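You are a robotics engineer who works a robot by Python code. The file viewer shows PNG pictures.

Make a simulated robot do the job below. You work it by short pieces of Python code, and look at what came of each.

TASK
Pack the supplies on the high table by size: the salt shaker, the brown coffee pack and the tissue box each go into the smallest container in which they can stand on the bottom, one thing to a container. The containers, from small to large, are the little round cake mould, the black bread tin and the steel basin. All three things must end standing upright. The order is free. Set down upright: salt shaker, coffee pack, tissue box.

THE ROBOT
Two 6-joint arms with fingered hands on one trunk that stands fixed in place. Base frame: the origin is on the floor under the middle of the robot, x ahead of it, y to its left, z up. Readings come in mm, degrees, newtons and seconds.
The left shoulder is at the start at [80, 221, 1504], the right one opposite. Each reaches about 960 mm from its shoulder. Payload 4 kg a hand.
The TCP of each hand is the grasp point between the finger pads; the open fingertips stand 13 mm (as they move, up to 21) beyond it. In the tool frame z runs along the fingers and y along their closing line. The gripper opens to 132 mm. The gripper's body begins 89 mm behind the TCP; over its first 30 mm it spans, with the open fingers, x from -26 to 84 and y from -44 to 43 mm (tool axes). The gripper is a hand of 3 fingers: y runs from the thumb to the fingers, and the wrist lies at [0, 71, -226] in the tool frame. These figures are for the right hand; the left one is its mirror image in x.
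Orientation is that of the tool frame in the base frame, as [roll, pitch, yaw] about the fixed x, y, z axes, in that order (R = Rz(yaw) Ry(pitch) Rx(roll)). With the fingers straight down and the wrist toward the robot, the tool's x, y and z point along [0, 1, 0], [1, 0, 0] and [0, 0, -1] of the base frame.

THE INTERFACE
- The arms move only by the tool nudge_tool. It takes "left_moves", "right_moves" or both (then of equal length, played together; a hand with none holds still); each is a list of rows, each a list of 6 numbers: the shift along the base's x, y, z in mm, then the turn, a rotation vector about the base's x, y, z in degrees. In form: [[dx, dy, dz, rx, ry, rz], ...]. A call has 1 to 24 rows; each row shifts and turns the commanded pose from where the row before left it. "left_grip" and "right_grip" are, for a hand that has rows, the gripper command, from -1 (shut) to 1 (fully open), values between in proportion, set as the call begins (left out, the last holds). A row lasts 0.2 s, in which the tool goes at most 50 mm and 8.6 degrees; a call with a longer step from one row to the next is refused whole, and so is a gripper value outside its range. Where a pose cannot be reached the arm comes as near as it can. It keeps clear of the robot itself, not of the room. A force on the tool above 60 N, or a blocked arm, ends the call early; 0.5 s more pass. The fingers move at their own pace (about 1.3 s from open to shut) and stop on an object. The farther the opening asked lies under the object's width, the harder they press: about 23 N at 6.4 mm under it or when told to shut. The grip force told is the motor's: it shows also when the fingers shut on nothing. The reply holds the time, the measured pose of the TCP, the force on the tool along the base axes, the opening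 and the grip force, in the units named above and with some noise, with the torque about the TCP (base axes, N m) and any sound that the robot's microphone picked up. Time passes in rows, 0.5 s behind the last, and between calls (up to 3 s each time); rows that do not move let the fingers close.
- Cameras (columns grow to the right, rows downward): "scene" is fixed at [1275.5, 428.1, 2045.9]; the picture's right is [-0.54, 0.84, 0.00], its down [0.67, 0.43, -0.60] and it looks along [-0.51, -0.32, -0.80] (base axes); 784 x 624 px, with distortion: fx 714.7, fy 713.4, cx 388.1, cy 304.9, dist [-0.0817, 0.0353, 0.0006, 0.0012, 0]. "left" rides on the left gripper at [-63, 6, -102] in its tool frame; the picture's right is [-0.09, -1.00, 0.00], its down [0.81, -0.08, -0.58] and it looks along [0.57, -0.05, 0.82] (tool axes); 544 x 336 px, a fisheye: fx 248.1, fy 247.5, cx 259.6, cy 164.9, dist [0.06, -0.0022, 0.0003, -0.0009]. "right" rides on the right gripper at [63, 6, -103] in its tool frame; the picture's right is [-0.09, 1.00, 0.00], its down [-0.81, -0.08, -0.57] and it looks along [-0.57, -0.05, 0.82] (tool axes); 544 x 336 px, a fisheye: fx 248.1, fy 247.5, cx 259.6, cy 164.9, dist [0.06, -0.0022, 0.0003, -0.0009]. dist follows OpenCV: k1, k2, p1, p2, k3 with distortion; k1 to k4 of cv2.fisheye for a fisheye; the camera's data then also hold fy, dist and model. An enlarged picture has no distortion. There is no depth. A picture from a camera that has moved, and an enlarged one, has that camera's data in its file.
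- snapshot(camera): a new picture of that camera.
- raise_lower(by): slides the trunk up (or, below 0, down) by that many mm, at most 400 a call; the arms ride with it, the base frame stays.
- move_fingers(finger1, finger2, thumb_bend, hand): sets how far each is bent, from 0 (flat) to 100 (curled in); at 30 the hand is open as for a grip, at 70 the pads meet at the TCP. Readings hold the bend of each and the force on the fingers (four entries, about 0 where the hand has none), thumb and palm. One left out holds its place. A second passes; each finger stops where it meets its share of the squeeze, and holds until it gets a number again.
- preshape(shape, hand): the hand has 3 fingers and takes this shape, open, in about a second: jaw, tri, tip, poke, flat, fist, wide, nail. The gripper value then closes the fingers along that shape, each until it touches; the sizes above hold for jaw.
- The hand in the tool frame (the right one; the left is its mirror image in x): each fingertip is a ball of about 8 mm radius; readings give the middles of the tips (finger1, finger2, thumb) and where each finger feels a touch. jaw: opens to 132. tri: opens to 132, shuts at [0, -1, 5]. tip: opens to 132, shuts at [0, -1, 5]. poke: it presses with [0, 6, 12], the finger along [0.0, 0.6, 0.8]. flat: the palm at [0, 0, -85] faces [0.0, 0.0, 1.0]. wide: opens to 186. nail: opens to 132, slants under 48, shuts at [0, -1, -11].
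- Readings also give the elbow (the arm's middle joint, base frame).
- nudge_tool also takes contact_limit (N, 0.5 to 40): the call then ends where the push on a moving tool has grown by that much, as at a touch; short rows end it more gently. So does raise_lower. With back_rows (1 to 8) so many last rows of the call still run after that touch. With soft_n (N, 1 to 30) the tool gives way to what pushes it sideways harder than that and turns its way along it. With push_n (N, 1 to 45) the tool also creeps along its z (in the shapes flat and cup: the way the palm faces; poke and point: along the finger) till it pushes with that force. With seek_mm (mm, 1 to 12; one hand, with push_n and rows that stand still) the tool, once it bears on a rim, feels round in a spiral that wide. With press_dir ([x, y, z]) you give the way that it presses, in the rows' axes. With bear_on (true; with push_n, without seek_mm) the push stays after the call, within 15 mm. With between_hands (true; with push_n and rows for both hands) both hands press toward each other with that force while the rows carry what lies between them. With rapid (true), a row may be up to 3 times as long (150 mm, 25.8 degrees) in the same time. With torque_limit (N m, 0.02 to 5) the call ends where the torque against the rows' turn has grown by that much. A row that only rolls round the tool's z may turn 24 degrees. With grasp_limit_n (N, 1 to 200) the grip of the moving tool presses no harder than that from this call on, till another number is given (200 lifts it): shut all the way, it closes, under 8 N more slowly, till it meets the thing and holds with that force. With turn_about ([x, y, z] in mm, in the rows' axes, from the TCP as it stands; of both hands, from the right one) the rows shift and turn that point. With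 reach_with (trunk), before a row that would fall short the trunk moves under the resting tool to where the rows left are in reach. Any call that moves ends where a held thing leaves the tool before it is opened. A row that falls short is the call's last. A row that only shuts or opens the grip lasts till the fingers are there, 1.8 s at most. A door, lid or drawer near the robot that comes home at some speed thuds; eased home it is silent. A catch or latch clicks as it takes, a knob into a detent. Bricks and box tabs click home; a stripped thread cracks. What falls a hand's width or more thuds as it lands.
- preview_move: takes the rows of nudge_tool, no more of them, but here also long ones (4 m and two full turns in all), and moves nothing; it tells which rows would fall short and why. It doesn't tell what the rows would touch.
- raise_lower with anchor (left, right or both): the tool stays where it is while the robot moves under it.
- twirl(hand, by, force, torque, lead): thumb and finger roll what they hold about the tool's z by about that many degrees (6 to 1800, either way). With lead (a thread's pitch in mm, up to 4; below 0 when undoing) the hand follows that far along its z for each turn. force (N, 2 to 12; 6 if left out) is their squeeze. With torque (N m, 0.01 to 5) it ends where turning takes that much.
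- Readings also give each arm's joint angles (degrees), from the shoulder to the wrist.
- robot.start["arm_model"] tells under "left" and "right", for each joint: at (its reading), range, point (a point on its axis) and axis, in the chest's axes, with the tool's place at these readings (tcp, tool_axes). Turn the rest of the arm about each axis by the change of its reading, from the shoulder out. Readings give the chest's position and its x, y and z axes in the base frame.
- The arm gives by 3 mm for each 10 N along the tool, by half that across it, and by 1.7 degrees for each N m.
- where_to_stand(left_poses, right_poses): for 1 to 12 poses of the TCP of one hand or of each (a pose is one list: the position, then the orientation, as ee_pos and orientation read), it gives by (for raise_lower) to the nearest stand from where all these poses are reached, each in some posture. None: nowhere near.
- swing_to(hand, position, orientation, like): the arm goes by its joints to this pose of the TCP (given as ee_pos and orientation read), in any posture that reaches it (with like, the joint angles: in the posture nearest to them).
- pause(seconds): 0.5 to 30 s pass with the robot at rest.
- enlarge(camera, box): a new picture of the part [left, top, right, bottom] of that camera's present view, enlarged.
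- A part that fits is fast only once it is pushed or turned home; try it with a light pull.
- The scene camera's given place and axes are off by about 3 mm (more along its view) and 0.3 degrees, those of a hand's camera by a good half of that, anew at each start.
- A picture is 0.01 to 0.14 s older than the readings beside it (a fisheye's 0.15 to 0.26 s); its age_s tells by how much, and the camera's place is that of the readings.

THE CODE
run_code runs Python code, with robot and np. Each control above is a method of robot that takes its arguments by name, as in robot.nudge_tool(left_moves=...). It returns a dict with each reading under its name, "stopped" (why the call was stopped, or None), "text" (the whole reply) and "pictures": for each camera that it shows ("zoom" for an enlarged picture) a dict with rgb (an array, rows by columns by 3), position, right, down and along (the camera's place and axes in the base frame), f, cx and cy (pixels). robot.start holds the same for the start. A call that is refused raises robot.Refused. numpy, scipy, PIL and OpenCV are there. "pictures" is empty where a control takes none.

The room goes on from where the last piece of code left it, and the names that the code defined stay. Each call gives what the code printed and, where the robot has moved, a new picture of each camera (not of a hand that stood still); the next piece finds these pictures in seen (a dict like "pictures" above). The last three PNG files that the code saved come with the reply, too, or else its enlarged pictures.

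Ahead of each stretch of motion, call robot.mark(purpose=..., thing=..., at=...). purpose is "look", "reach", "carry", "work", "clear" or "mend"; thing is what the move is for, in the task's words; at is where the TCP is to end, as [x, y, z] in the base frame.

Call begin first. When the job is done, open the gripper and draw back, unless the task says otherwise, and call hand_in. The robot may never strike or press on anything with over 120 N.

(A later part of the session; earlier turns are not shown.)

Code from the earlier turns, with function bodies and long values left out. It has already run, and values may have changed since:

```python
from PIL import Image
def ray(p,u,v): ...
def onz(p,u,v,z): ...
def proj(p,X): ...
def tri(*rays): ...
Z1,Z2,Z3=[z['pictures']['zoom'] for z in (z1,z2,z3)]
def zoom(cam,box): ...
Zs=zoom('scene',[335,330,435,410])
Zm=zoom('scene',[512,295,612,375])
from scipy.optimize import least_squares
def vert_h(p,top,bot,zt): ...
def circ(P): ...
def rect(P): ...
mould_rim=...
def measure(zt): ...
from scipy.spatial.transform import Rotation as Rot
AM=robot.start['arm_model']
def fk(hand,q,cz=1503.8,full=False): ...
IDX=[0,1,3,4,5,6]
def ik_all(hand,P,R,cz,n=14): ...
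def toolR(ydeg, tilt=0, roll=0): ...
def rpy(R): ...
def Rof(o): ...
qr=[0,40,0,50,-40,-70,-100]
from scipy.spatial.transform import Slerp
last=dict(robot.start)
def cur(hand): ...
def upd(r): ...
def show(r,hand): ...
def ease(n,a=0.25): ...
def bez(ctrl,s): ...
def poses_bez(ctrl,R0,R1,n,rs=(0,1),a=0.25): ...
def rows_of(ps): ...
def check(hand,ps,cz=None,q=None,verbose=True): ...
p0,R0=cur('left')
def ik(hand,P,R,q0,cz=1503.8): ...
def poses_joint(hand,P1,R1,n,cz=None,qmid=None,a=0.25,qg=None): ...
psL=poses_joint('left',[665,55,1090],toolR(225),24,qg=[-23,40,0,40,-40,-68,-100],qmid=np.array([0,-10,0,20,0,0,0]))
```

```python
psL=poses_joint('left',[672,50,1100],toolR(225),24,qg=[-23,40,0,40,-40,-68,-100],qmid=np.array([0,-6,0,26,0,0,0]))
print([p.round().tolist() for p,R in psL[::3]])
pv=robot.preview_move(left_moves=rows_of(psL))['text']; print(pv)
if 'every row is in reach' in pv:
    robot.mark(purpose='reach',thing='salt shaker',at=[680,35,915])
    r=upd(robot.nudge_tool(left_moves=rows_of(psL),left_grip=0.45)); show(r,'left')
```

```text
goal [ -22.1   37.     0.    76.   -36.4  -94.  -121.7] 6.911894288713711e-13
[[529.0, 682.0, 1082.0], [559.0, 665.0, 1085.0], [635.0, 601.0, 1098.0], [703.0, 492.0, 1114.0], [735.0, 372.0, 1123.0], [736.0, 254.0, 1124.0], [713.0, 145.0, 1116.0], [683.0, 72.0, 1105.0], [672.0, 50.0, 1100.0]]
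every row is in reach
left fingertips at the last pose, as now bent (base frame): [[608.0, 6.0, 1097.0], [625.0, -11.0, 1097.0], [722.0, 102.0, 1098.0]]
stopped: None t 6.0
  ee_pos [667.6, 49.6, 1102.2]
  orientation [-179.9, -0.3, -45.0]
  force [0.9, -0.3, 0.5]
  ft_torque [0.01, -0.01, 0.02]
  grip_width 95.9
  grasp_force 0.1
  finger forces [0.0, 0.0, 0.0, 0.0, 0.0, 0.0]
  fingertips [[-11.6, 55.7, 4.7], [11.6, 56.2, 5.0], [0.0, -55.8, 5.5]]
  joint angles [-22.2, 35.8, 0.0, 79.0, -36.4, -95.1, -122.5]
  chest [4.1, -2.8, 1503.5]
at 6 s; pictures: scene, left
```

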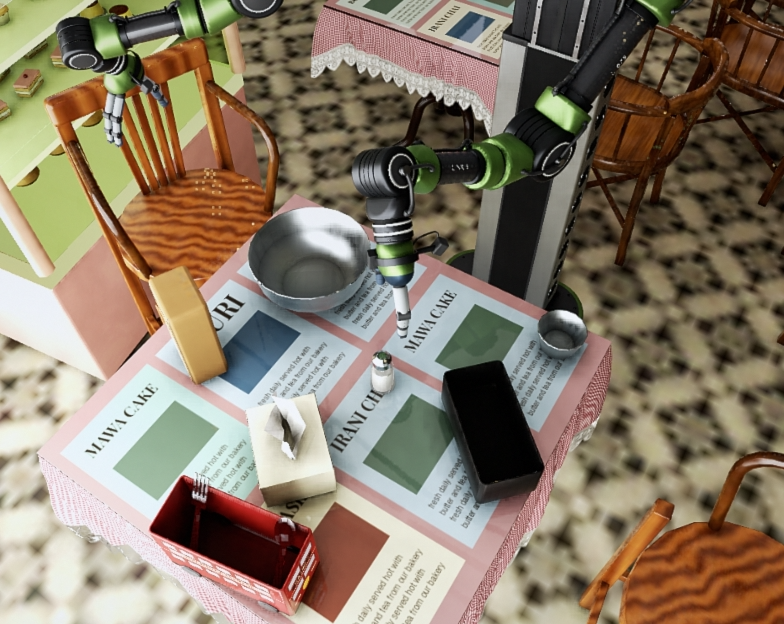

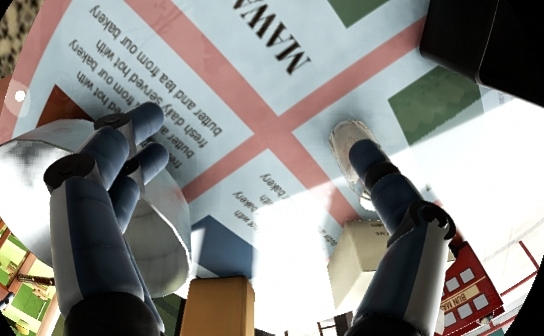

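```python
L1=robot.snapshot(camera='left')['pictures']['left']
print({k:(np.round(v,3).tolist() if k!='model' else v) for k,v in L1.items() if k!='rgb'})
# cross of the red stripes: 4 corners
sc=[(264,97),(368,151),(213,160)]
print(tri(ray(Zs,601,500),ray(L1,388,100)))
print(tri(ray(Zs,368,151),ray(L1,277,117)))
print(tri(ray(Zs,264,97),ray(L1,252,132)))
print(tri(ray(Zs,213,160),ray(L1,269,148)))
ZL1=zoom('left',[230,60,430,230])
```

```text
{'position': [621.8, 90.8, 1206.4], 'right': [0.64, 0.769, -0.001], 'down': [0.629, -0.522, 0.576], 'along': [0.442, -0.37, -0.817], 'f': 248.1, 'cx': 259.6, 'cy': 164.9, 'fy': 247.5, 'dist': [0.06, -0.002, 0.0, -0.001], 'model': 'fisheye', 'age_s': 0.216}
(array([ 747.9,  136.7, 1007. ]), [1.3991231443302217, 1.3991231443302772])
(array([ 699.5,   46.6, 1007.5]), [1.3182522703621755, 1.3182522703621418])
(array([ 698.1,   18.6, 1004.6]), [0.7413708015594735, 0.7413708015594396])
(array([ 720.1,   20.2, 1007.6]), [0.10540201510474201, 0.10540201510467616])
at 6 s; pictures: 022_zoom.png
```

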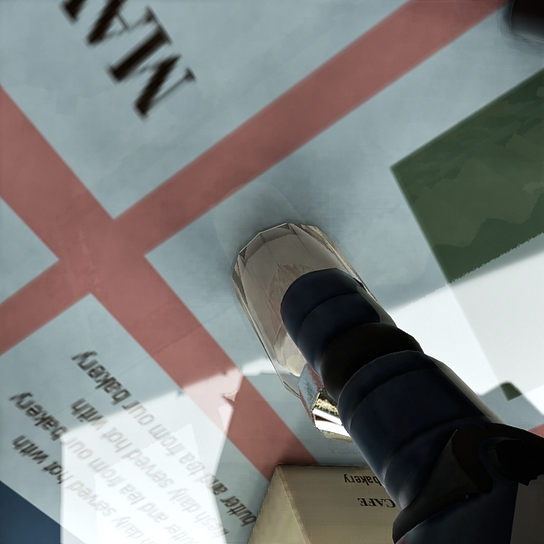

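```python
prs=[((601,500),(390,168)),((368,151),(115,219)),((264,97),(57,261)),((213,160),(92,293))]
for a,b in prs: print(tri(ray(Zs,*a),ray(ZL1,*b)))
measure(1007)
Zs2=zoom('scene',[335,330,435,410])
Zn2=zoom('scene',[410,350,580,510])
ZL2=zoom('left',[150,190,400,336])
```

```text
(array([ 747.8,  136.4, 1006.5]), [1.5790028270941958, 1.5790028270941519])
(array([ 699.9,   47.7, 1008.3]), [0.5916568307311743, 0.5916568307310952])
(array([ 699.7,   19.5, 1007.6]), [1.0255937377429631, 1.025593737742963])
(array([ 720.2,   20.2, 1007.9]), [0.24487556505599278, 0.2448755650560532])
--- zt 1007
tissue [1033.7   58.7 1007. ] 72.09032052044117 [ 3.8 -1.4]
tissue [ 954.3  129.7 1007. ] 74.84744597410638 [-0.2  0. ]
(array([ 949.8,   44.5, 1080.5]), [109.0, 132.7, 107.8, 133.4], [138.5, 47.7, -41.1, -131.8])
coffee [ 931.9 -178.3 1007. ] 186.6597870447316 [-0.1  0. ]
coffee [ 878.2 -148.5 1007. ] 186.1711500578088 [-4.5  1.5]
(array([ 883.2, -204.7, 1193.4]), [62.4, 94.7, 62.9, 92.3], [152.7, 63.3, -29.5, -117.0])
tin 60 (array([ 750.1,  282. , 1067. ]), [97.9, 201.2, 98.3, 200.1], [136.5, 46.4, -44.2, -133.7])
tin 70 (array([ 755.4,  283.5, 1077. ]), [96.9, 199.1, 97.2, 198.0], [136.5, 46.4, -44.2, -133.7])
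tin 80 (array([ 760.8,  285. , 1087. ]), [95.9, 197.1, 96.2, 196.0], [136.5, 46.4, -44.2, -133.7])
tin base [array([ 730. ,  183.9, 1007. ]), array([ 860. ,  322.4, 1007. ]), array([ 791.9,  387.7, 1007. ])]
basin bottom [ 642.9 -142. ] 58.059650808716476
basin 70 (array([ 628.7, -153.3]), np.float64(111.52877587579691))
basin 80 (array([ 635.3, -147.3]), np.float64(110.37768932531822))
basin 90 (array([ 642. , -141.3]), np.float64(109.22660277484007))
basin 100 (array([ 648.7, -135.3]), np.float64(108.07551622436358))
mould bottom [524.4 303. ] 29.396814746337924
mould 40 (array([521.1, 301.9]), np.float64(42.79468022102302))
mould 50 (array([528.7, 303.2]), np.float64(42.36626215895196))
mould 60 (array([536.2, 304.4]), np.float64(41.93784409686955))
salt bottom [757.7  86.5] 20.731545463276237
salt top 70 [ 749.    80.3 1077. ]
salt top 80 [ 754.4   83.9 1087. ]
salt top 90 [ 759.8   87.4 1097. ]
at 6 s; pictures: 023_zoom.png, 024_zoom.png, 025_zoom.png
```

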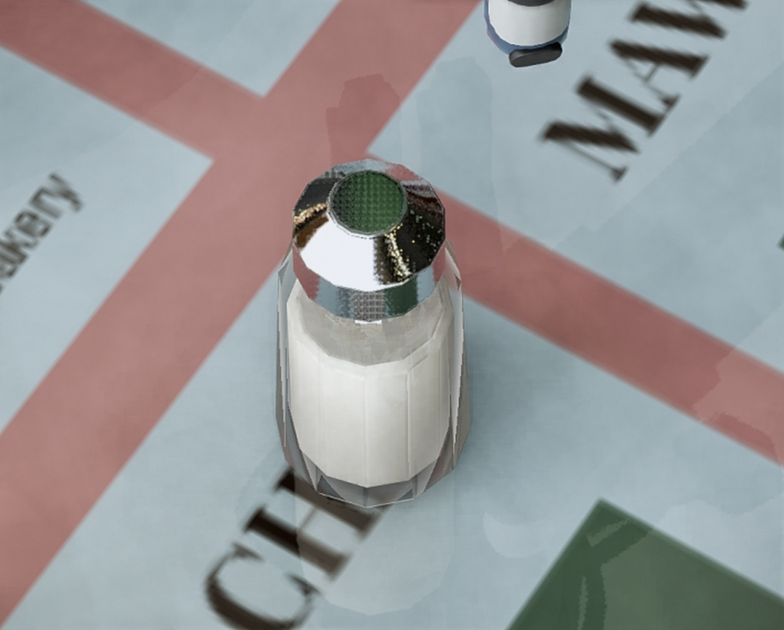

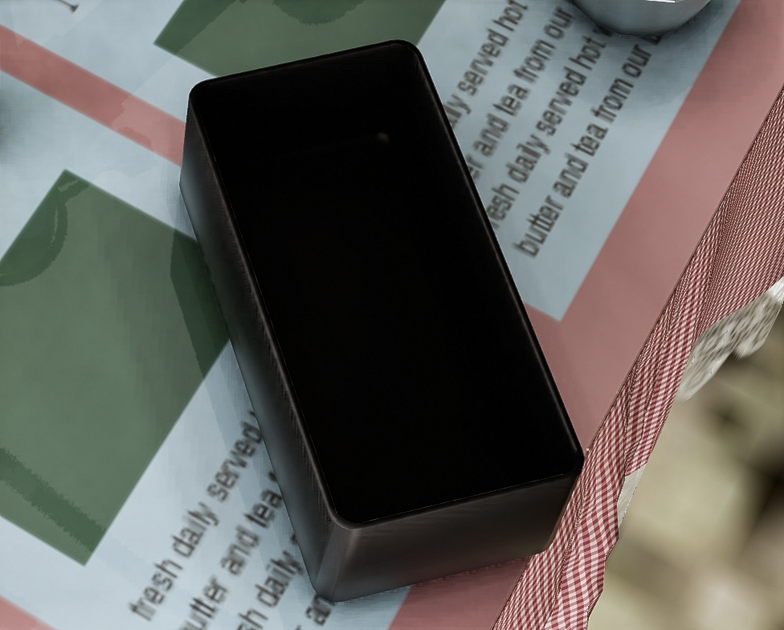

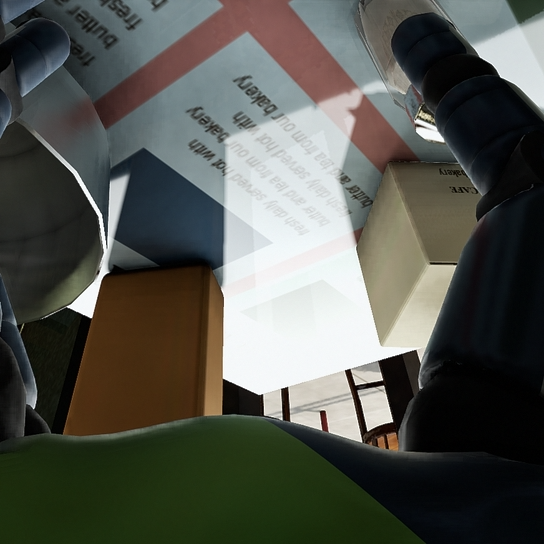

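```python
ZT=1007.5
from PIL import ImageDraw
def overlay(p,polys,name,gam=1.0):
    im=Image.fromarray((255*(p['rgb']/255.)**gam).astype(np.uint8)); d=ImageDraw.Draw(im)
    for P in polys:
        uv=proj(p,P); d.line([tuple(x) for x in uv],fill=(0,255,0),width=1)
    im.save(name)
def ring(c,r,z,n=48):
    a=np.linspace(0,2*np.pi,n); return np.c_[c[0]+r*np.cos(a),c[1]+r*np.sin(a),np.full(n,z)]
def box(c,l,w,ang,z0,z1):
    u=np.array([np.cos(np.radians(ang)),np.sin(np.radians(ang))]); v=np.array([-u[1],u[0]])
    C=[np.array(c[:2])+a*l/2*u+b*w/2*v for a,b in [(1,1),(1,-1),(-1,-1),(-1,1),(1,1)]]
    seg=lambda A,B:np.linspace(A,B,12)
    out=[]
    for z in (z0,z1): out+= [seg(np.r_[C[i],z],np.r_[C[i+1],z]) for i in range(4)]
    return out+[seg(np.r_[C[i],z0],np.r_[C[i],z1]) for i in range(4)]
salt=np.array([758,86.6])
sm=[ring(salt,20.7,ZT),ring(salt,19.7,ZT+57),ring(salt,16.5,ZT+66),ring(salt,16.5,ZT+77),ring(salt,8.3,ZT+86)]
overlay(ZL1,sm,'a.png',0.7); overlay(Zs,sm,'b.png')
overlay(ZL2,box([950,44.6],133,108.4,48.3,ZT,ZT+73.5)+box([883.4,-204.5],93.5,62.6,62.3,ZT,ZT+186.3),'c.png')
ql=last['left_joint angles']
for yd in (225,215,205):
  for P in ([758,86.6,1064],[758,86.6,1140],[524,303,1140],[524,303,1067]):
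    print(yd,P,ik('left',np.array(P,float),toolR(yd),ql))
```

```text
225 [758, 86.6, 1064] (array([ -16.3,   49.7,    0. ,   46.5,  -35.4,  -77.1, -116.5]), 4.991955214075638e-13)
225 [758, 86.6, 1140] (array([ -16.3,   51.4,    0. ,   55.9,  -34.4,  -86.2, -122.9]), 7.224194528928393e-13)
225 [524, 303, 1140] (array([   4.7,   14.1,    0. ,  121.2,  -25.1, -101.5, -152.3]), 5.695637643507723e-13)
225 [524, 303, 1067] (array([   4.7,    7.8,    0. ,  115.3,  -24.6,  -90.5, -147.2]), 1.4631040920204165e-12)
215 [758, 86.6, 1064] (array([ -15.7,   47.1,    0. ,   51.4,  -31.3,  -73.2, -126.9]), 4.549418031102712e-13)
215 [758, 86.6, 1140] (array([ -15.7,   49.3,    0. ,   60. ,  -30.1,  -82.5, -132.5]), 4.961825282009941e-13)
215 [524, 303, 1140] (array([   6.2,   13.2,    0. ,  122.5,  -18.3,  -98.9, -160. ]), 7.598581438593195e-13)
215 [524, 303, 1067] (array([   6.2,    6.8,    0. ,  116.6,  -18.1,  -87.2, -156.2]), 3.3713897025414487e-13)
205 [758, 86.6, 1064] (array([ -14.9,   45.1,    0. ,   55.1,  -26.1,  -69.6, -137.6]), 1.129911388321152e-13)
205 [758, 86.6, 1140] (array([ -14.9,   47.6,    0. ,   63.2,  -24.8,  -79.2, -142.3]), 3.334441824443742e-13)
205 [524, 303, 1140] (array([   7.8,   12.6,    0. ,  123.4,  -11. ,  -97.1, -168.1]), 9.559709682683754e-11)
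205 [524, 303, 1067] (array([   7.8,    6.1,    0. ,  117.4,  -11. ,  -84.9, -165.7]), 8.67988692541224e-13)
at 6 s; pictures: a.png, b.png, c.png
```

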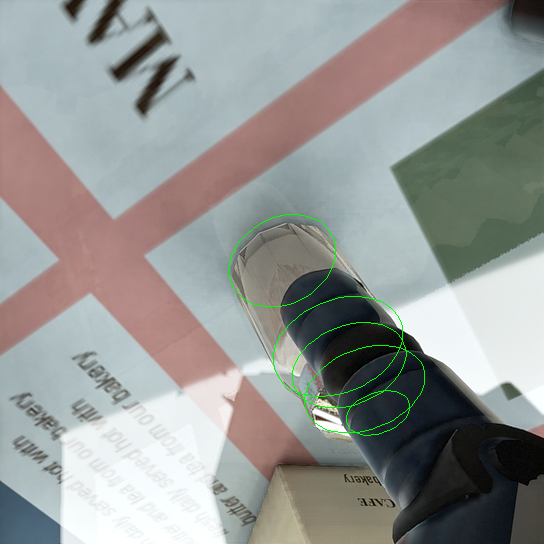

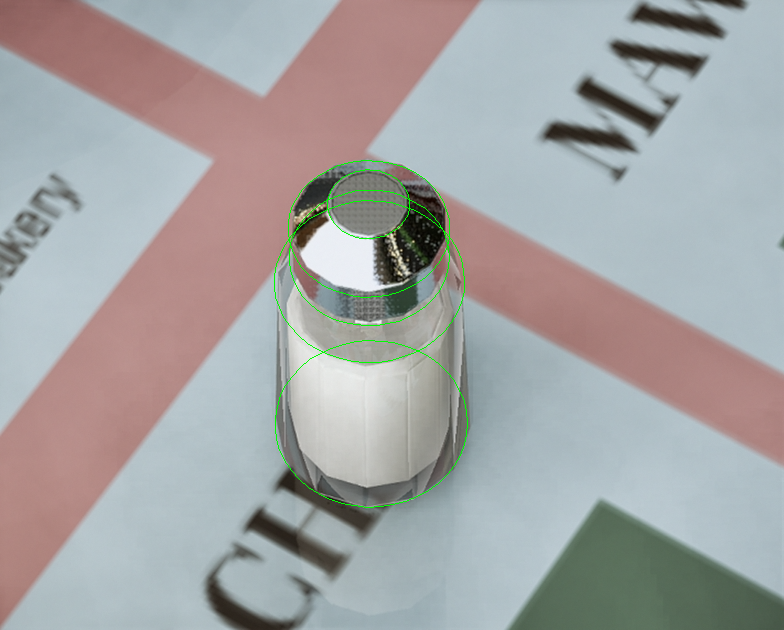

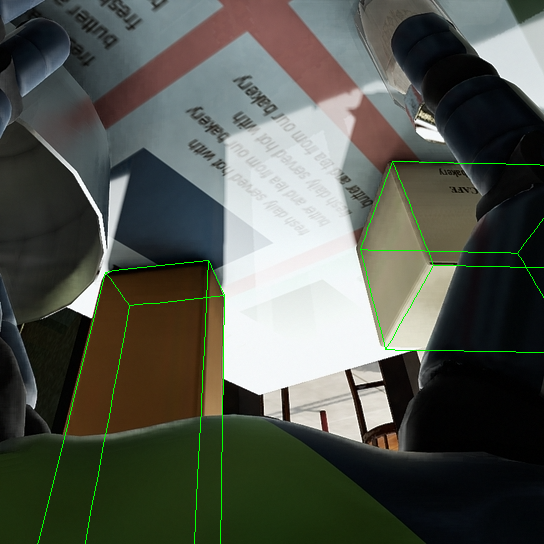

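```python
p0,R0=cur('left')
G=np.array([758.7,85.0,1064.5])
ps=poses_bez([p0,p0+[10,4,45],[G[0]+4,G[1]+2,1165],[G[0],G[1],1125],G],R0,toolR(225),13)
print([p.round().tolist() for p,R in ps])
check('left',ps,verbose=False)
robot.mark(purpose='reach',thing='salt shaker',at=G.tolist())
r=upd(robot.nudge_tool(left_moves=rows_of(ps),left_grip=0.3)); show(r,'left')
```

```text
[[668.0, 50.0, 1102.0], [668.0, 50.0, 1105.0], [671.0, 51.0, 1112.0], [679.0, 54.0, 1123.0], [693.0, 60.0, 1133.0], [709.0, 66.0, 1140.0], [725.0, 72.0, 1142.0], [741.0, 78.0, 1137.0], [752.0, 83.0, 1124.0], [757.0, 84.0, 1107.0], [759.0, 85.0, 1089.0], [759.0, 85.0, 1076.0], [759.0, 85.0, 1067.0], [759.0, 85.0, 1064.0]]
max step 17.9 0.0
stopped: None t 9.0
  ee_pos [759.3, 84.8, 1065.0]
  orientation [179.8, 0.3, -44.9]
  force [0.5, 0.6, -0.3]
  ft_torque [0.0, 0.01, 0.04]
  grip_width 84.3
  grasp_force 0.1
  finger forces [0.1, 0.0, 0.0, 0.0, 0.0, 0.0]
  fingertips [[-12.2, 49.9, 5.5], [12.4, 50.5, 5.3], [-0.7, -52.2, 4.1]]
  joint angles [-16.3, 49.3, 0.0, 47.9, -35.2, -77.9, -117.1]
  chest [5.8, -2.7, 1503.8]
at 9 s; pictures: scene, left
```

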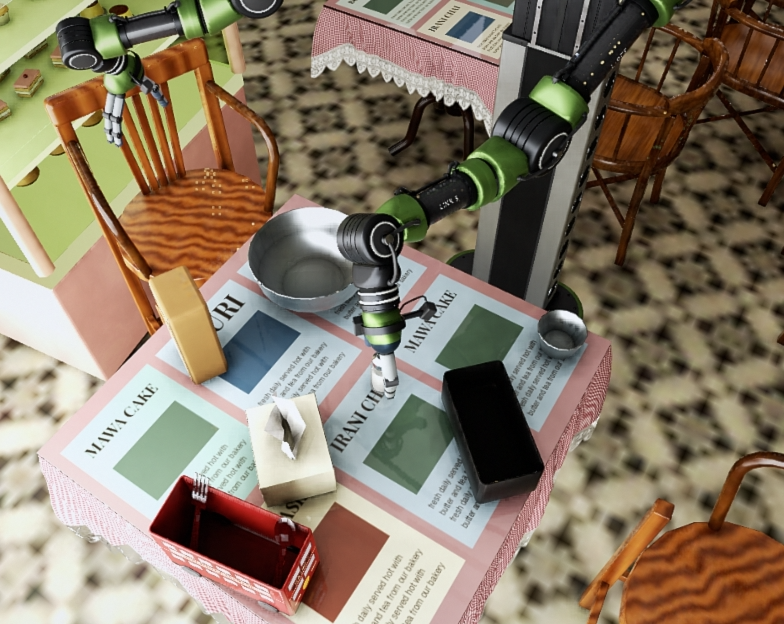

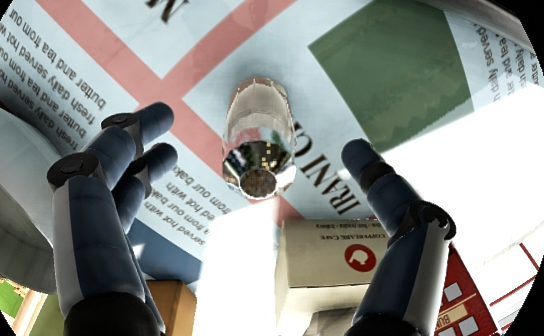

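```python
ZL3=zoom('left',[180,60,340,220])
salt=np.array([759.3,84.8])
sm=[ring(salt,20.7,ZT),ring(salt,19.7,ZT+57),ring(salt,16.5,ZT+66),ring(salt,16.5,ZT+77),ring(salt,8.3,ZT+86)]
overlay(ZL3,sm,'a.png',0.8)
L2=seen['left']
print(tri(ray(Zs,367,203),ray(L2,258,183)))
```

```text
(array([ 759.2,   86.9, 1096.1]), [0.2261049790450514, 0.2261049790452377])
at 9 s; pictures: a.png
```

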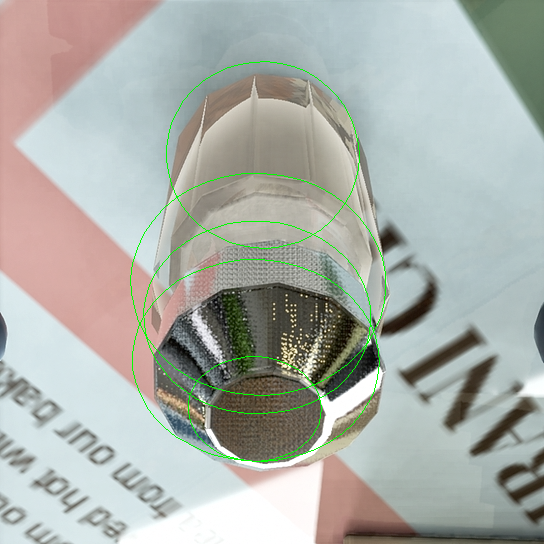

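```python
r=upd(robot.nudge_tool(left_moves=[[0,0,0,0,0,0]],left_grip=-1,grasp_limit_n=14)); show(r,'left'); print(r['text'])
```

```text
stopped: None t 11.7
  ee_pos [759.4, 85.0, 1064.9]
  orientation [179.8, 0.2, -44.9]
  force [-0.2, 0.7, 0.0]
  ft_torque [0.02, 0.01, 0.06]
  grip_width 31.8
  grasp_force 10.3
  finger forces [3.7, 4.7, 0.0, 0.0, 8.5, 0.0]
  fingertips [[-12.3, 24.8, 4.4], [11.8, 24.5, 5.4], [-0.4, -23.3, 2.6]]
  joint angles [-16.3, 49.3, 0.0, 47.9, -35.1, -77.9, -117.1]
  chest [5.9, -2.6, 1503.8]
time_s: 11.7
left_ee_pos: [759.4, 85.0, 1064.9]
left_orientation: [179.8, 0.2, -44.9]
left_force: [-0.2, 0.7, 0.0]
left_mean force: [0.14, 0.02, 0.08]
left_ft_torque: [0.02, 0.01, 0.06]
left_grip_width: 31.8
left_grasp_force: 10.3
left_shape: jaw
left_bend: [60.0, 60.0, 61.0]
left_finger forces: [3.7, 4.7, 0.0, 0.0, 8.5, 0.0]
left_fingertips: [[-12.3, 24.8, 4.4], [11.8, 24.5, 5.4], [-0.4, -23.3, 2.6]]
left_touch: [[-7.5, 18.8, 5.0], [8.5, 18.9, 4.4], [1.1, -15.9, 3.9]]
left_joint angles: [-16.3, 49.3, 0.0, 47.9, -35.1, -77.9, -117.1]
left_elbow: [376.5, 134.4, 1288.8]
right_ee_pos: [529.7, -683.6, 1083.9]
right_orientation: [-179.9, -0.1, 90.0]
right_force: [0.0, 0.6, 0.0]
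right_mean force: [-0.16, 0.11, -0.01]
right_ft_torque: [-0.02, -0.03, 0.01]
right_grip_width: 132.1
right_grasp_force: 0.1
right_shape: jaw
right_bend: [30.0, 30.0, 30.0]
right_finger forces: [0.1, 0.1, 0.0, 0.0, 0.0, 0.0]
right_fingertips: [[12.1, 74.1, 5.2], [-11.9, 74.2, 4.7], [0.4, -75.7, 3.7]]
right_joint angles: [41.7, 64.0, 0.0, 22.1, -28.2, -115.2, -47.2]
right_elbow: [345.7, -456.1, 1371.4]
left joints allow a turn about the tool's z of: [50.0, -20.0]
trunk travel left (down, up): [-756.0, 84.0]
chest position: [5.9, -2.6, 1503.8]
chest axes: [[1.0, 0.0, -0.0038], [0.0, 1.0, 0.0018], [0.0038, -0.0018, 1.0]]
at 12 s; pictures: scene, left
```

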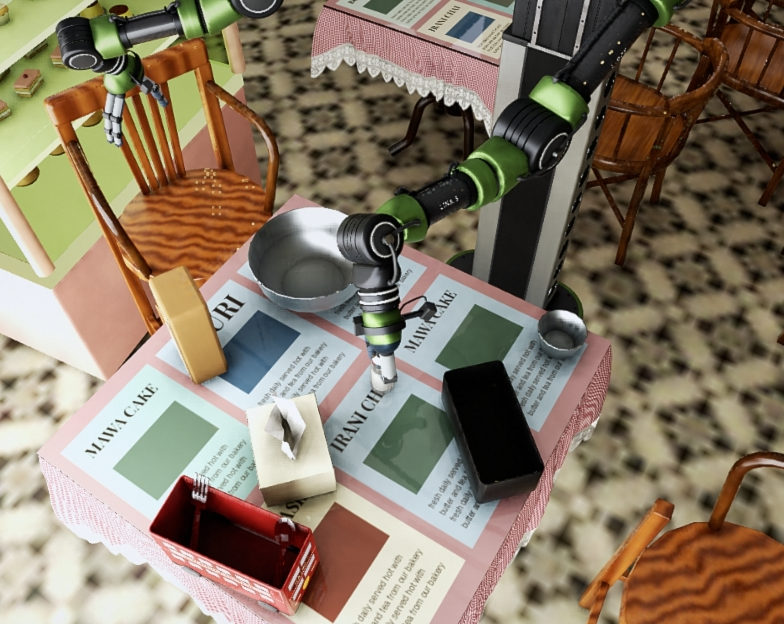

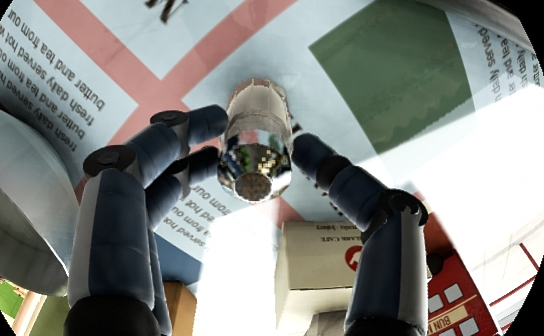

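```python
p0,R0=cur('left')
G=np.array([526,304.7,1125])
ps=poses_bez([p0,p0+[0,0,110],[690,90,1160],[540,250,1165],G+[0,0,40],G],R0,toolR(225),19)
print([p.round().tolist() for p,R in ps])
check('left',ps,verbose=False)
pv=robot.preview_move(left_moves=rows_of(ps))['text']; print(pv)
if 'every row is in reach' in pv:
    robot.mark(purpose='carry',thing='salt shaker',at=[526,304.7,1068])
    r=upd(robot.nudge_tool(left_moves=rows_of(ps))); show(r,'left')
    Zm2=zoom('scene',[512,275,622,365]); ZL4=zoom('left',[180,40,340,220])
```

```text
[[759.0, 85.0, 1065.0], [759.0, 85.0, 1068.0], [759.0, 85.0, 1077.0], [757.0, 85.0, 1091.0], [752.0, 87.0, 1111.0], [737.0, 93.0, 1131.0], [716.0, 105.0, 1145.0], [694.0, 120.0, 1152.0], [673.0, 137.0, 1157.0], [652.0, 155.0, 1159.0], [631.0, 174.0, 1160.0], [611.0, 193.0, 1161.0], [592.0, 213.0, 1161.0], [574.0, 234.0, 1160.0], [557.0, 256.0, 1157.0], [542.0, 277.0, 1153.0], [532.0, 293.0, 1146.0], [527.0, 302.0, 1136.0], [526.0, 305.0, 1128.0], [526.0, 305.0, 1125.0]]
max step 27.7 0.0
every row is in reach
left fingertips at the last pose, as now bent (base frame): [[501.0, 296.0, 1120.0], [517.0, 278.0, 1120.0], [543.0, 321.0, 1122.0]]
stopped: None t 15.9
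  ee_pos [527.7, 304.5, 1125.8]
  orientation [180.0, 0.1, -45.0]
  force [0.1, -0.9, -1.2]
  ft_torque [0.02, -0.02, -0.03]
  grip_width 31.5
  grasp_force 14.6
  finger forces [5.5, 7.1, 0.0, 0.0, 12.4, 0.0]
  fingertips [[-12.7, 22.5, 4.7], [12.2, 24.2, 5.2], [-0.4, -23.3, 2.6]]
  joint angles [5.1, 12.7, 0.0, 120.5, -24.6, -99.4, -151.6]
  chest [4.9, -2.0, 1503.3]
at 16 s; pictures: scene, left, 033_zoom.png, 034_zoom.png
```

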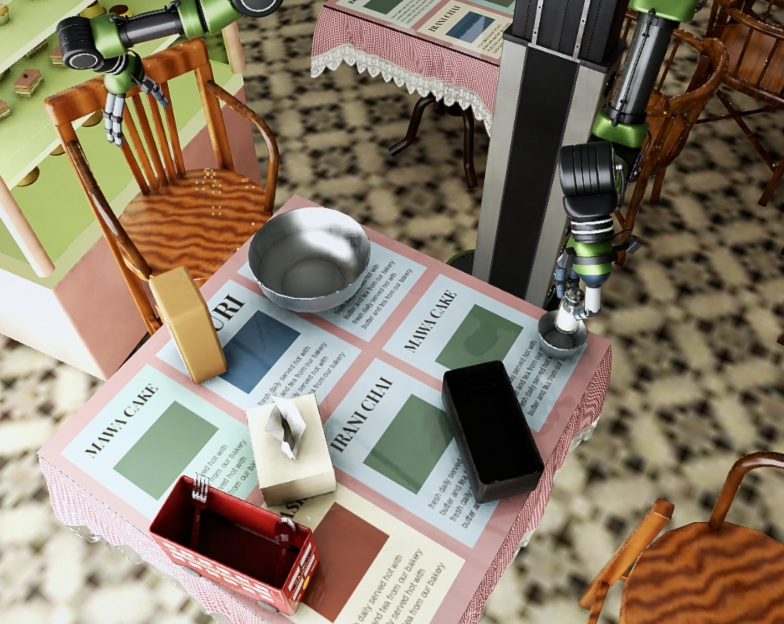

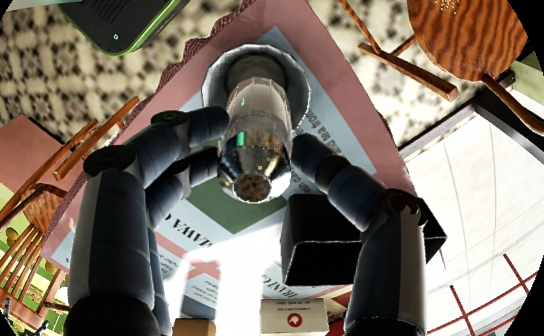

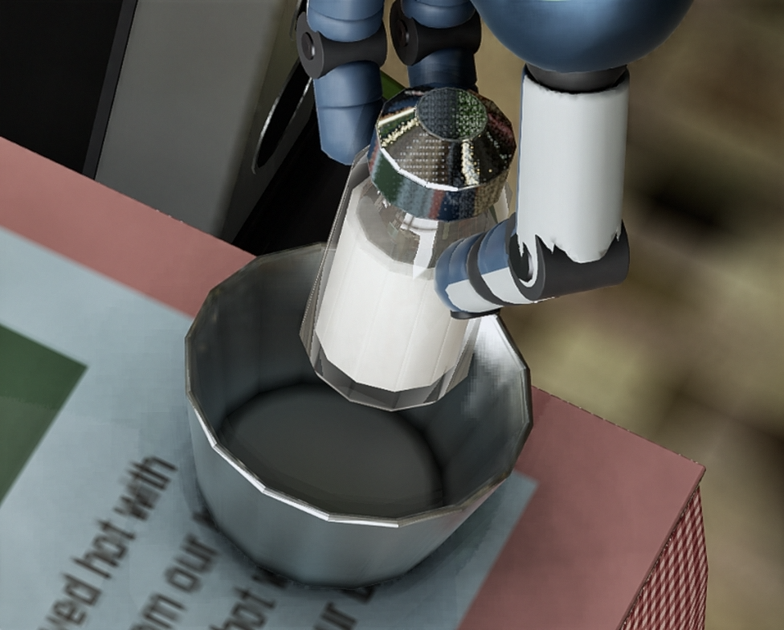

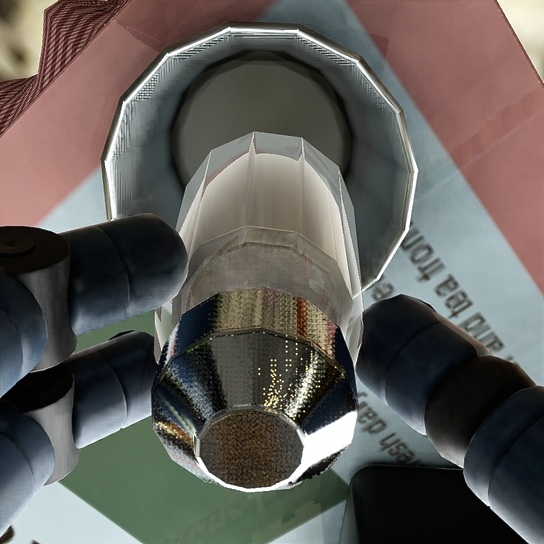

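```python
rimL=[(229,25),(298,29),(357,57),(399,106),(417,170),(411,229),(385,273),(166,53),(121,101),(103,162),(108,215)]
for h in (41,44,47):
    print(h,circ([onz(ZL4,*p,ZT+h) for p in rimL]),circ([onz(Zm,*p,ZT+h) for p in mould_rim]))
print('floor',circ([onz(ZL4,*p,ZT+3) for p in [(175,130),(190,88),(225,60),(262,53),(305,62),(338,92),(352,135),(180,170)]]))
print('cap',tri(ray(Zm2,451,114),ray(ZL4,251,449)))
zb=1125.8-57.4
print('base L',circ([onz(ZL4,*p,zb) for p in [(185,190),(211,150),(254,131),(302,138),(339,167)]]))
print('base S',circ([onz(Zm2,*p,zb) for p in [(303,345),(316,375),(350,401),(393,410),(436,401),(466,376)]]))
```

```text
41 (array([527.9, 300.7]), np.float64(42.252894972180904)) (array([522.2, 302.1]), np.float64(42.730417511712844))
44 (array([527.1, 301.4]), np.float64(41.55101964040717)) (array([524.5, 302.5]), np.float64(42.60189209308804))
47 (array([526.3, 302.1]), np.float64(40.84914430863432)) (array([526.8, 302.8]), np.float64(42.47336667446802))
floor (array([526.4, 302.6]), np.float64(27.772751560509256))
cap (array([ 524.6,  303.2, 1157.7]), [0.30040305541316414, 0.30040305541329104])
base L (array([527.5, 303.6]), np.float64(20.93365658477687))
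base S (array([523.1, 305.3]), np.float64(20.35426369916409))
at 16 s; pictures: none, as the robot has not moved
```

```python
r=upd(robot.nudge_tool(left_moves=[[0,-0.6,-6,0,0,0],[0,-0.8,-14,0,0,0],[0,-0.6,-16,0,0,0],[0,0,-10,0,0,0],[0,0,-5,0,0,0]])); show(r,'left')
r=upd(robot.nudge_tool(left_moves=[[0,0,-2,0,0,0]]*7,contact_limit=2.5)); show(r,'left')
```

```text
stopped: None t 17.4
  ee_pos [526.1, 302.1, 1074.0]
  orientation [180.0, 0.1, -45.0]
  force [-0.8, -0.6, -1.2]
  ft_torque [-0.03, 0.02, 0.0]
  grip_width 31.5
  grasp_force 13.9
  finger forces [5.5, 7.1, 0.0, 0.0, 12.5, 0.1]
  fingertips [[-12.7, 22.5, 4.7], [12.2, 24.2, 5.2], [-0.4, -23.3, 2.6]]
  joint angles [4.8, 8.2, 0.0, 116.3, -24.4, -91.7, -147.9]
  chest [4.9, -2.0, 1503.3]
stopped: stopped in row 6 (left hand): the force on the tool changed by as much as was asked; the commanded pose now lies on the row's line, as far along as the tool got t 19.0
  ee_pos [527.5, 302.2, 1068.7]
  orientation [180.0, 0.1, -44.9]
  force [0.8, 0.5, -0.4]
  ft_torque [-0.01, 0.0, -0.03]
  grip_width 31.5
  grasp_force 14.6
  finger forces [5.5, 8.3, 0.1, 0.0, 13.6, 0.1]
  fingertips [[-12.7, 22.5, 4.7], [12.2, 23.9, 4.0], [0.2, -22.9, 3.8]]
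  joint angles [4.8, 7.8, 0.0, 115.7, -24.4, -90.8, -147.5]
  chest [5.0, -1.9, 1503.2]
at 19 s; pictures: scene, left
```

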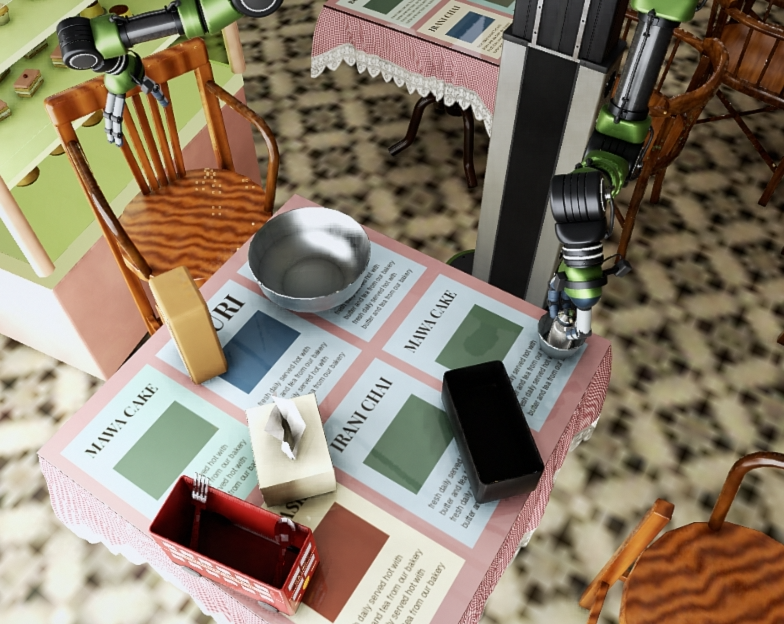

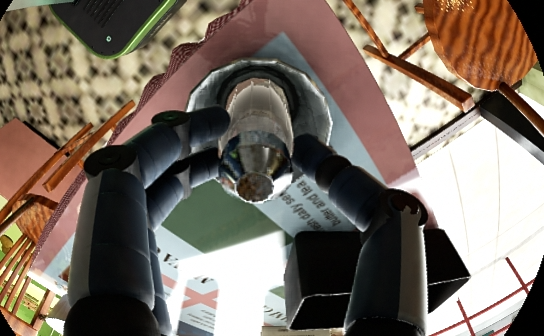

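```python
p0,R0=cur('left')
q=np.array(last['left_joint angles']); q2=q+np.array([25,24,0,2,0,0,0])
P2,R2=fk('left',q2); print(P2,R2[:,2])
ps=poses_bez([p0,p0+[0,0,90],p0+[0,0,150],P2],R0,R2,14,rs=(0.2,1))
print([p.round().tolist() for p,R in ps])
check('left',ps)
rows=[[0]*6]+rows_of(ps)
pv=robot.preview_move(left_moves=rows)['text']; print(pv)
if 'every row is in reach' in pv:
    robot.mark(purpose='clear',thing='salt shaker',at=P2.round().tolist())
    r=upd(robot.nudge_tool(left_moves=[[0]*6],left_grip=-0.1)); show(r,'left')
    if r['left_grip_width']>50:
        r=upd(robot.nudge_tool(left_moves=rows[1:])); show(r,'left')
        Zm3=zoom('scene',[512,285,612,365])
```

```text
[ 563.6  549.9 1301.4] [ 0.4  0.2 -0.9]
[[528.0, 302.0, 1069.0], [528.0, 302.0, 1074.0], [528.0, 302.0, 1089.0], [528.0, 304.0, 1114.0], [529.0, 311.0, 1149.0], [531.0, 327.0, 1180.0], [535.0, 351.0, 1206.0], [539.0, 380.0, 1227.0], [543.0, 410.0, 1245.0], [548.0, 442.0, 1260.0], [553.0, 474.0, 1274.0], [557.0, 507.0, 1286.0], [561.0, 531.0, 1295.0], [563.0, 545.0, 1300.0], [564.0, 550.0, 1301.0]]
0 [ 528.  302. 1069.] [   4.    8.  115.  -25.  -91. -147.] 0.0
3 [ 528.  304. 1114.] [   5.   12.  119.  -25.  -98. -150.] 0.0
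6 [ 535.  351. 1206.] [  10.   20.  125.  -27. -104. -154.] 0.0
9 [ 548.  442. 1260.] [  20.   26.  124.  -26. -100. -153.] 0.0
12 [ 561.  531. 1295.] [  28.   31.  119.  -25.  -93. -149.] 0.0
14 [ 564.  550. 1301.] [  30.   32.  118.  -24.  -91. -148.] 0.0
max step 35.5 4.2
every row is in reach
left fingertips at the last pose, as now bent (base frame): [[547.0, 535.0, 1284.0], [568.0, 525.0, 1292.0], [570.0, 572.0, 1304.0]]
stopped: None t 20.3
  ee_pos [526.1, 302.7, 1068.1]
  orientation [180.0, 0.1, -44.9]
  force [-0.3, -0.4, 0.3]
  ft_torque [-0.04, 0.01, -0.03]
  grip_width 58.6
  grasp_force 0.1
  finger forces [0.1, 0.0, 0.1, 0.0, 0.1, 0.0]
  fingertips [[-11.8, 36.7, 5.1], [12.1, 37.5, 4.8], [0.3, -39.3, 3.9]]
  joint angles [4.9, 7.7, 0.0, 115.8, -24.4, -90.7, -147.4]
  chest [4.7, -2.1, 1503.3]
stopped: None t 23.7
  ee_pos [563.3, 550.2, 1301.0]
  orientation [-159.5, -16.3, -23.2]
  force [0.1, -0.1, -0.6]
  ft_torque [-0.01, 0.04, -0.01]
  grip_width 59.0
  grasp_force 0.1
  finger forces [0.0, 0.0, 0.1, 0.1, 0.1, 0.0]
  fingertips [[-11.8, 36.7, 5.1], [12.1, 37.5, 4.8], [0.3, -39.3, 3.9]]
  joint angles [30.3, 31.3, 0.0, 118.6, -23.9, -90.7, -148.0]
  chest [5.0, -0.6, 1503.6]
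at 24 s; pictures: scene, left, 042_zoom.png
```

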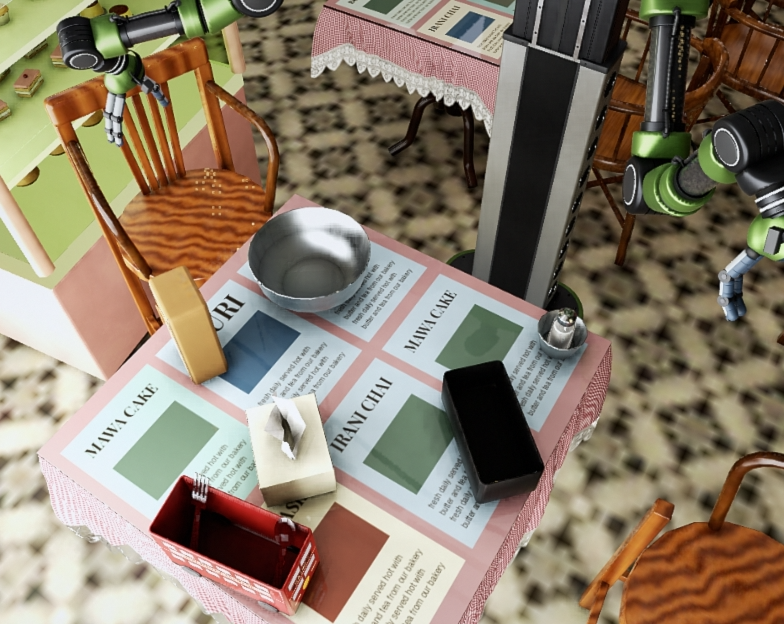

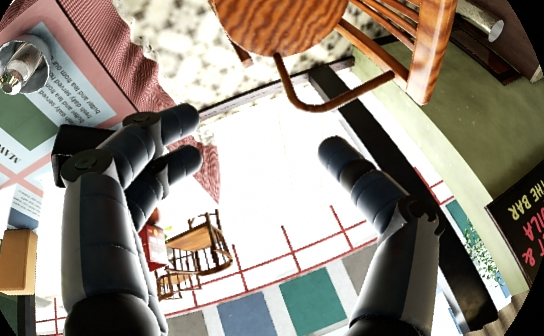

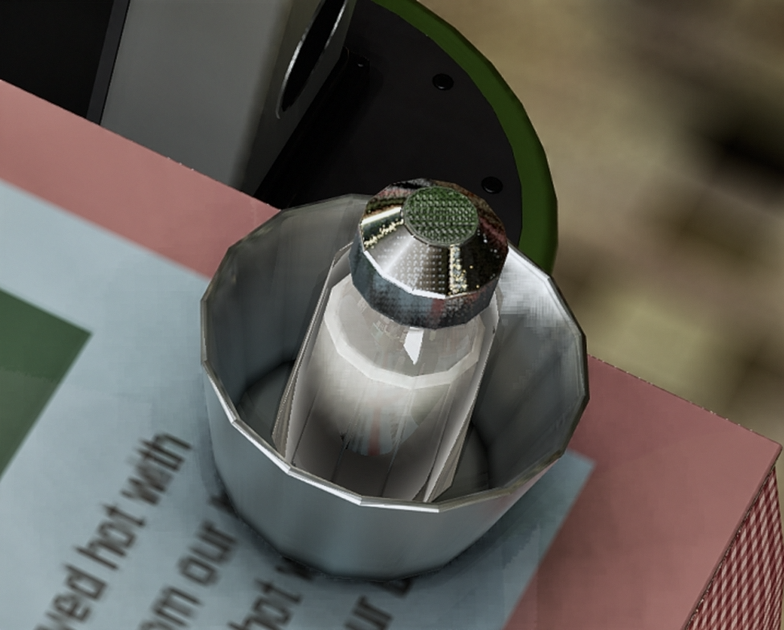

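```python
print('cap',onz(Zm3,441,214,ZT+90))
cof=np.array([883.4,-204.5]); 
Rg=toolR(152.3,-35); Gc=np.array([cof[0],cof[1],1152.]); pre=Gc-90*Rg[:,2]
qr=[8,54,0,31,-2,-42,-154]
print(ik('right',Gc,Rg,qr),ik('right',pre,Rg,qr))
for P in ([739,268.5,1156],[739,268.5,1240],[753,283,1156],[753,283,1240],[860,-190,1250],[800,0,1290]):
    print(P,ik('right',np.array(P,float),toolR(136.4,-35),[-44,45,0,60,-40,-80,-90]))
psR=poses_joint('right',pre,Rg,24,qg=qr,a=0.18,qmid=np.array([0,6,0,22,0,0,0]))
check('right',psR)
print(robot.preview_move(right_moves=rows_of(psR))['text'])
```

```text
cap [ 521.2  302.2 1097.5]
(array([   5.5,   58.6,    0. ,   37. ,   13.2,  -45.9, -149.5]), 3.604846386045351e-13) (array([   9.6,   56.1,    0. ,   54.4,   14.4,  -61.3, -149.9]), 3.3660459022596757e-13)
[739, 268.5, 1156] (array([-40.6,  58.3,   0. ,  38.3, -41.1, -64.7, -75.5]), 1.9079470039601852e-13)
[739, 268.5, 1240] (array([-40.6,  60.9,   0. ,  47.1, -38.3, -73.6, -83.3]), 4.657152273729875e-13)
[753, 283, 1156] (array([-40.7,  70.7,   0. ,  13. , -46.4, -55.5, -65.1]), 0.7770078096884239)
[753, 283, 1240] (array([-40.7,  67.2,   0. ,  34.2, -39.8, -68.6, -78.8]), 1.256936365364127e-12)
[860, -190, 1250] (array([   1.3,   52.6,    0. ,   65.7,   -6.7,  -67.6, -124.9]), 2.9816333471608995e-13)
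[800, 0, 1290] (array([ -16.9,   50.4,    0. ,   77.6,  -20.3,  -80.5, -111.9]), 9.201194055415277e-13)
goal [   9.6   56.1    0.    54.4   14.4  -61.3 -149.9] 6.082407699471953e-13
0 [ 529. -682. 1084.] [  42.   68.   13.  -27. -111.  -45.] 1.2
1 [ 534. -681. 1086.] [  41.   68.   13.  -27. -110.  -45.] 1.0
3 [ 571. -674. 1103.] [  40.   68.   18.  -25. -109.  -51.] 0.0
6 [ 669. -634. 1158.] [  35.   66.   32.  -20. -103.  -67.] 0.0
9 [ 745. -569. 1210.] [ 30.  65.  41. -13. -95. -83.] 0.0
12 [ 796. -495. 1248.] [ 26.  64.  48.  -7. -88. -98.] 0.0
15 [ 828. -417. 1265.] [  21.   62.   52.   -0.  -80. -114.] 0.0
18 [ 848. -342. 1261.] [  16.   60.   55.    6.  -72. -130.] 0.0
21 [ 858. -275. 1239.] [  11.   57.   55.   12.  -64. -144.] 0.0
24 [ 859. -250. 1226.] [  10.   56.   54.   14.  -61. -150.] 0.0
max step 42.6 9.2
every row is in reach
right fingertips at the last pose, as now bent (base frame): [[788.0, -220.0, 1216.0], [797.0, -203.0, 1230.0], [924.0, -282.0, 1224.0]]
at 24 s; pictures: scene
```

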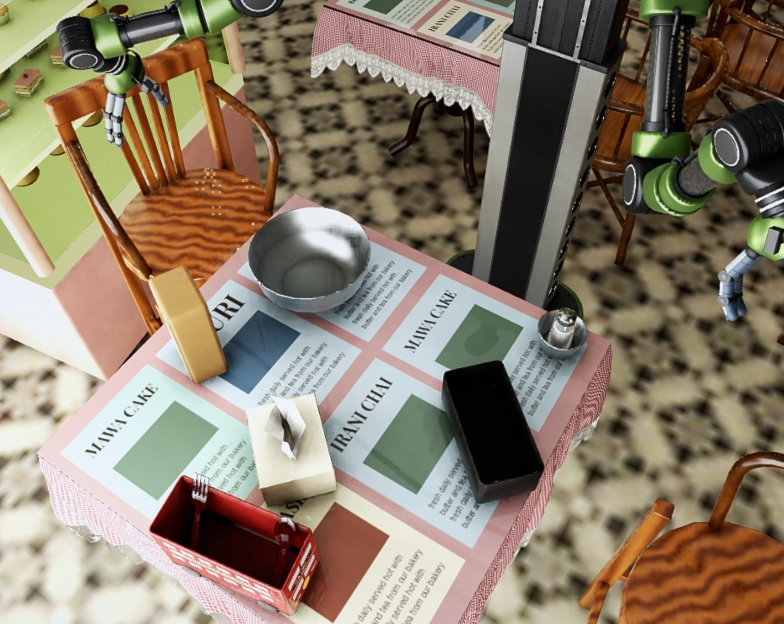

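```python
def resample(dense,n,a=0.2):
    rw=np.array(rows_of(dense)); c=np.maximum(np.linalg.norm(rw[:,:3],axis=1)/50,np.linalg.norm(rw[:,3:],axis=1)/8.6)+1e-9
    L=np.r_[0,np.cumsum(c)]; sl=Slerp(L,Rot.from_matrix([R for p,R in dense])); P=np.array([p for p,R in dense])
    return [(np.array([np.interp(x,L,P[:,k]) for k in range(3)]),sl(min(x,L[-1])).as_matrix()) for x in ease(n,a)*L[-1]]
psR=resample(poses_joint('right',pre,Rg,100,qg=qr,a=0.01,qmid=np.array([0,4,0,22,0,0,0])),24,0.17)
check('right',psR)
rows=rows_of(psR); assert np.linalg.norm(np.array(rows)[:,3:],axis=1).max()<8.6
pv=robot.preview_move(right_moves=rows)['text']; print(pv)
if 'every row is in reach' in pv:
    robot.mark(purpose='reach',thing='brown coffee pack',at=Gc.tolist())
    r=upd(robot.nudge_tool(right_moves=rows,right_grip=0.6)); show(r,'right')
    R1=robot.snapshot(camera='right')['pictures']['right']
    overlay(R1,box(cof,93.5,62.6,62.3,ZT,ZT+186.3)+box([950,44.6],133,108.4,48.3,ZT,ZT+73.5)+[ring([642.5,-141.7],109.2,ZT+90)],'a.png')
```

```text
goal [   9.6   56.1    0.    54.4   14.4  -61.3 -149.9] 6.082407699471953e-13
0 [ 529. -682. 1084.] [  42.   68.   13.  -27. -111.  -45.] 1.2
1 [ 534. -681. 1085.] [  41.   68.   13.  -27. -110.  -45.] 1.1
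3 [ 567. -674. 1099.] [  40.   68.   18.  -25. -109.  -50.] 0.0
6 [ 653. -639. 1142.] [  36.   65.   30.  -21. -104.  -64.] 0.0
9 [ 724. -585. 1187.] [ 32.  64.  39. -15. -98. -78.] 0.0
12 [ 777. -519. 1224.] [ 27.  63.  46.  -9. -90. -93.] 0.0
15 [ 815. -444. 1248.] [  23.   62.   51.   -3.  -83. -108.] 0.0
18 [ 840. -365. 1255.] [  17.   60.   54.    4.  -74. -125.] 0.0
21 [ 856. -284. 1240.] [  12.   57.   55.   11.  -65. -142.] 0.0
24 [ 859. -250. 1226.] [  10.   56.   54.   14.  -61. -150.] 0.0
max step 36.0 7.9
every row is in reach
right fingertips at the last pose, as now bent (base frame): [[788.0, -221.0, 1216.0], [797.0, -203.0, 1230.0], [925.0, -282.0, 1224.0]]
stopped: None t 29.1
  ee_pos [857.9, -248.1, 1226.2]
  orientation [180.0, 35.0, -117.6]
  force [1.2, 0.1, -0.4]
  ft_torque [0.0, 0.0, 0.01]
  grip_width 106.8
  grasp_force 0.1
  finger forces [0.1, 0.0, 0.0, 0.0, 0.0, 0.1]
  fingertips [[11.5, 61.0, 5.1], [-12.6, 61.0, 5.7], [0.2, -62.1, 3.7]]
  joint angles [9.6, 55.0, 0.0, 57.1, 14.4, -62.6, -149.6]
  chest [5.5, 1.4, 1503.2]
at 29 s; pictures: scene, right, a.png
```

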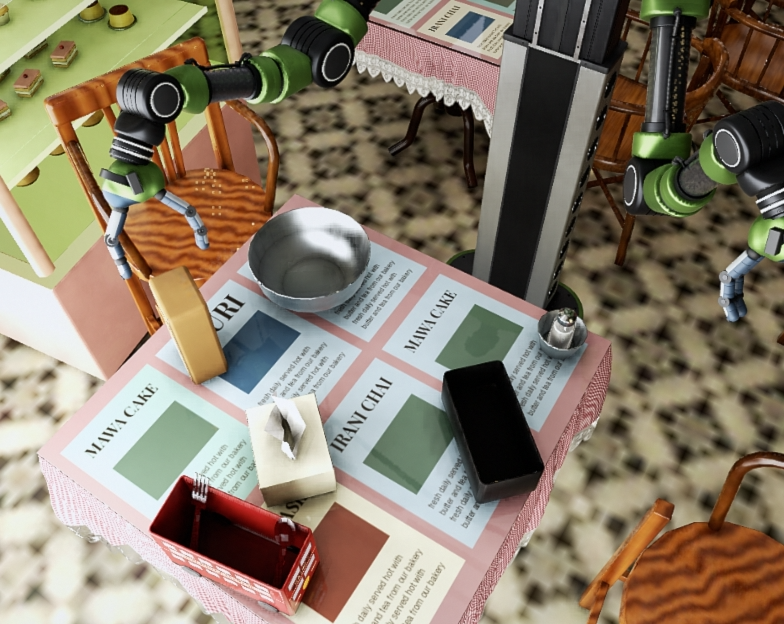

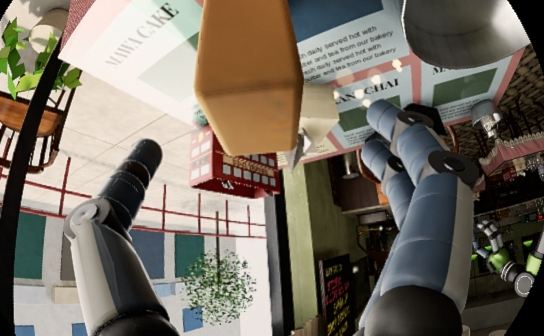

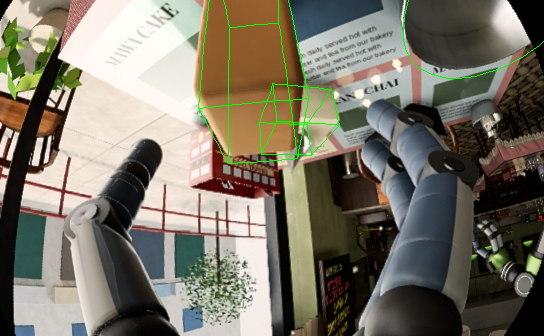

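```python
ZR1=zoom('right',[170,0,350,180]); ZR2=zoom('right',[300,0,480,130])
mods=box(cof,93.5,62.6,62.3,ZT,ZT+186.3)+box([950,44.6],133,108.4,48.3,ZT,ZT+73.5)+[ring([642.5,-141.7],109.2,ZT+90)]
blue=[onz(Z1,*p,ZT) for p in [(392,352),(498,410),(368,562)]]
green=[onz(Z3,*p,ZT) for p in [(201,76),(309,146),(153,325),(41,246)]]
mods+=[np.linspace(blue[0],blue[1],9),np.linspace(blue[1],blue[2],9)]+[np.linspace(green[i],green[(i+1)%4],9) for i in range(4)]
overlay(ZR1,mods,'a.png'); overlay(ZR2,mods,'b.png'); overlay(R1,mods,'c.png')
print({k:(np.round(v,3).tolist() if k!='model' else v) for k,v in R1.items() if k!='rgb'})
```

```text
{'position': [800.7, -344.6, 1273.0], 'right': [-0.848, 0.528, 0.053], 'down': [0.223, 0.264, 0.938], 'along': [0.481, 0.808, -0.341], 'f': 248.1, 'cx': 259.6, 'cy': 164.9, 'fy': 247.5, 'dist': [0.06, -0.002, 0.0, -0.001], 'model': 'fisheye', 'age_s': 0.254}
at 29 s; pictures: a.png, b.png, c.png
```

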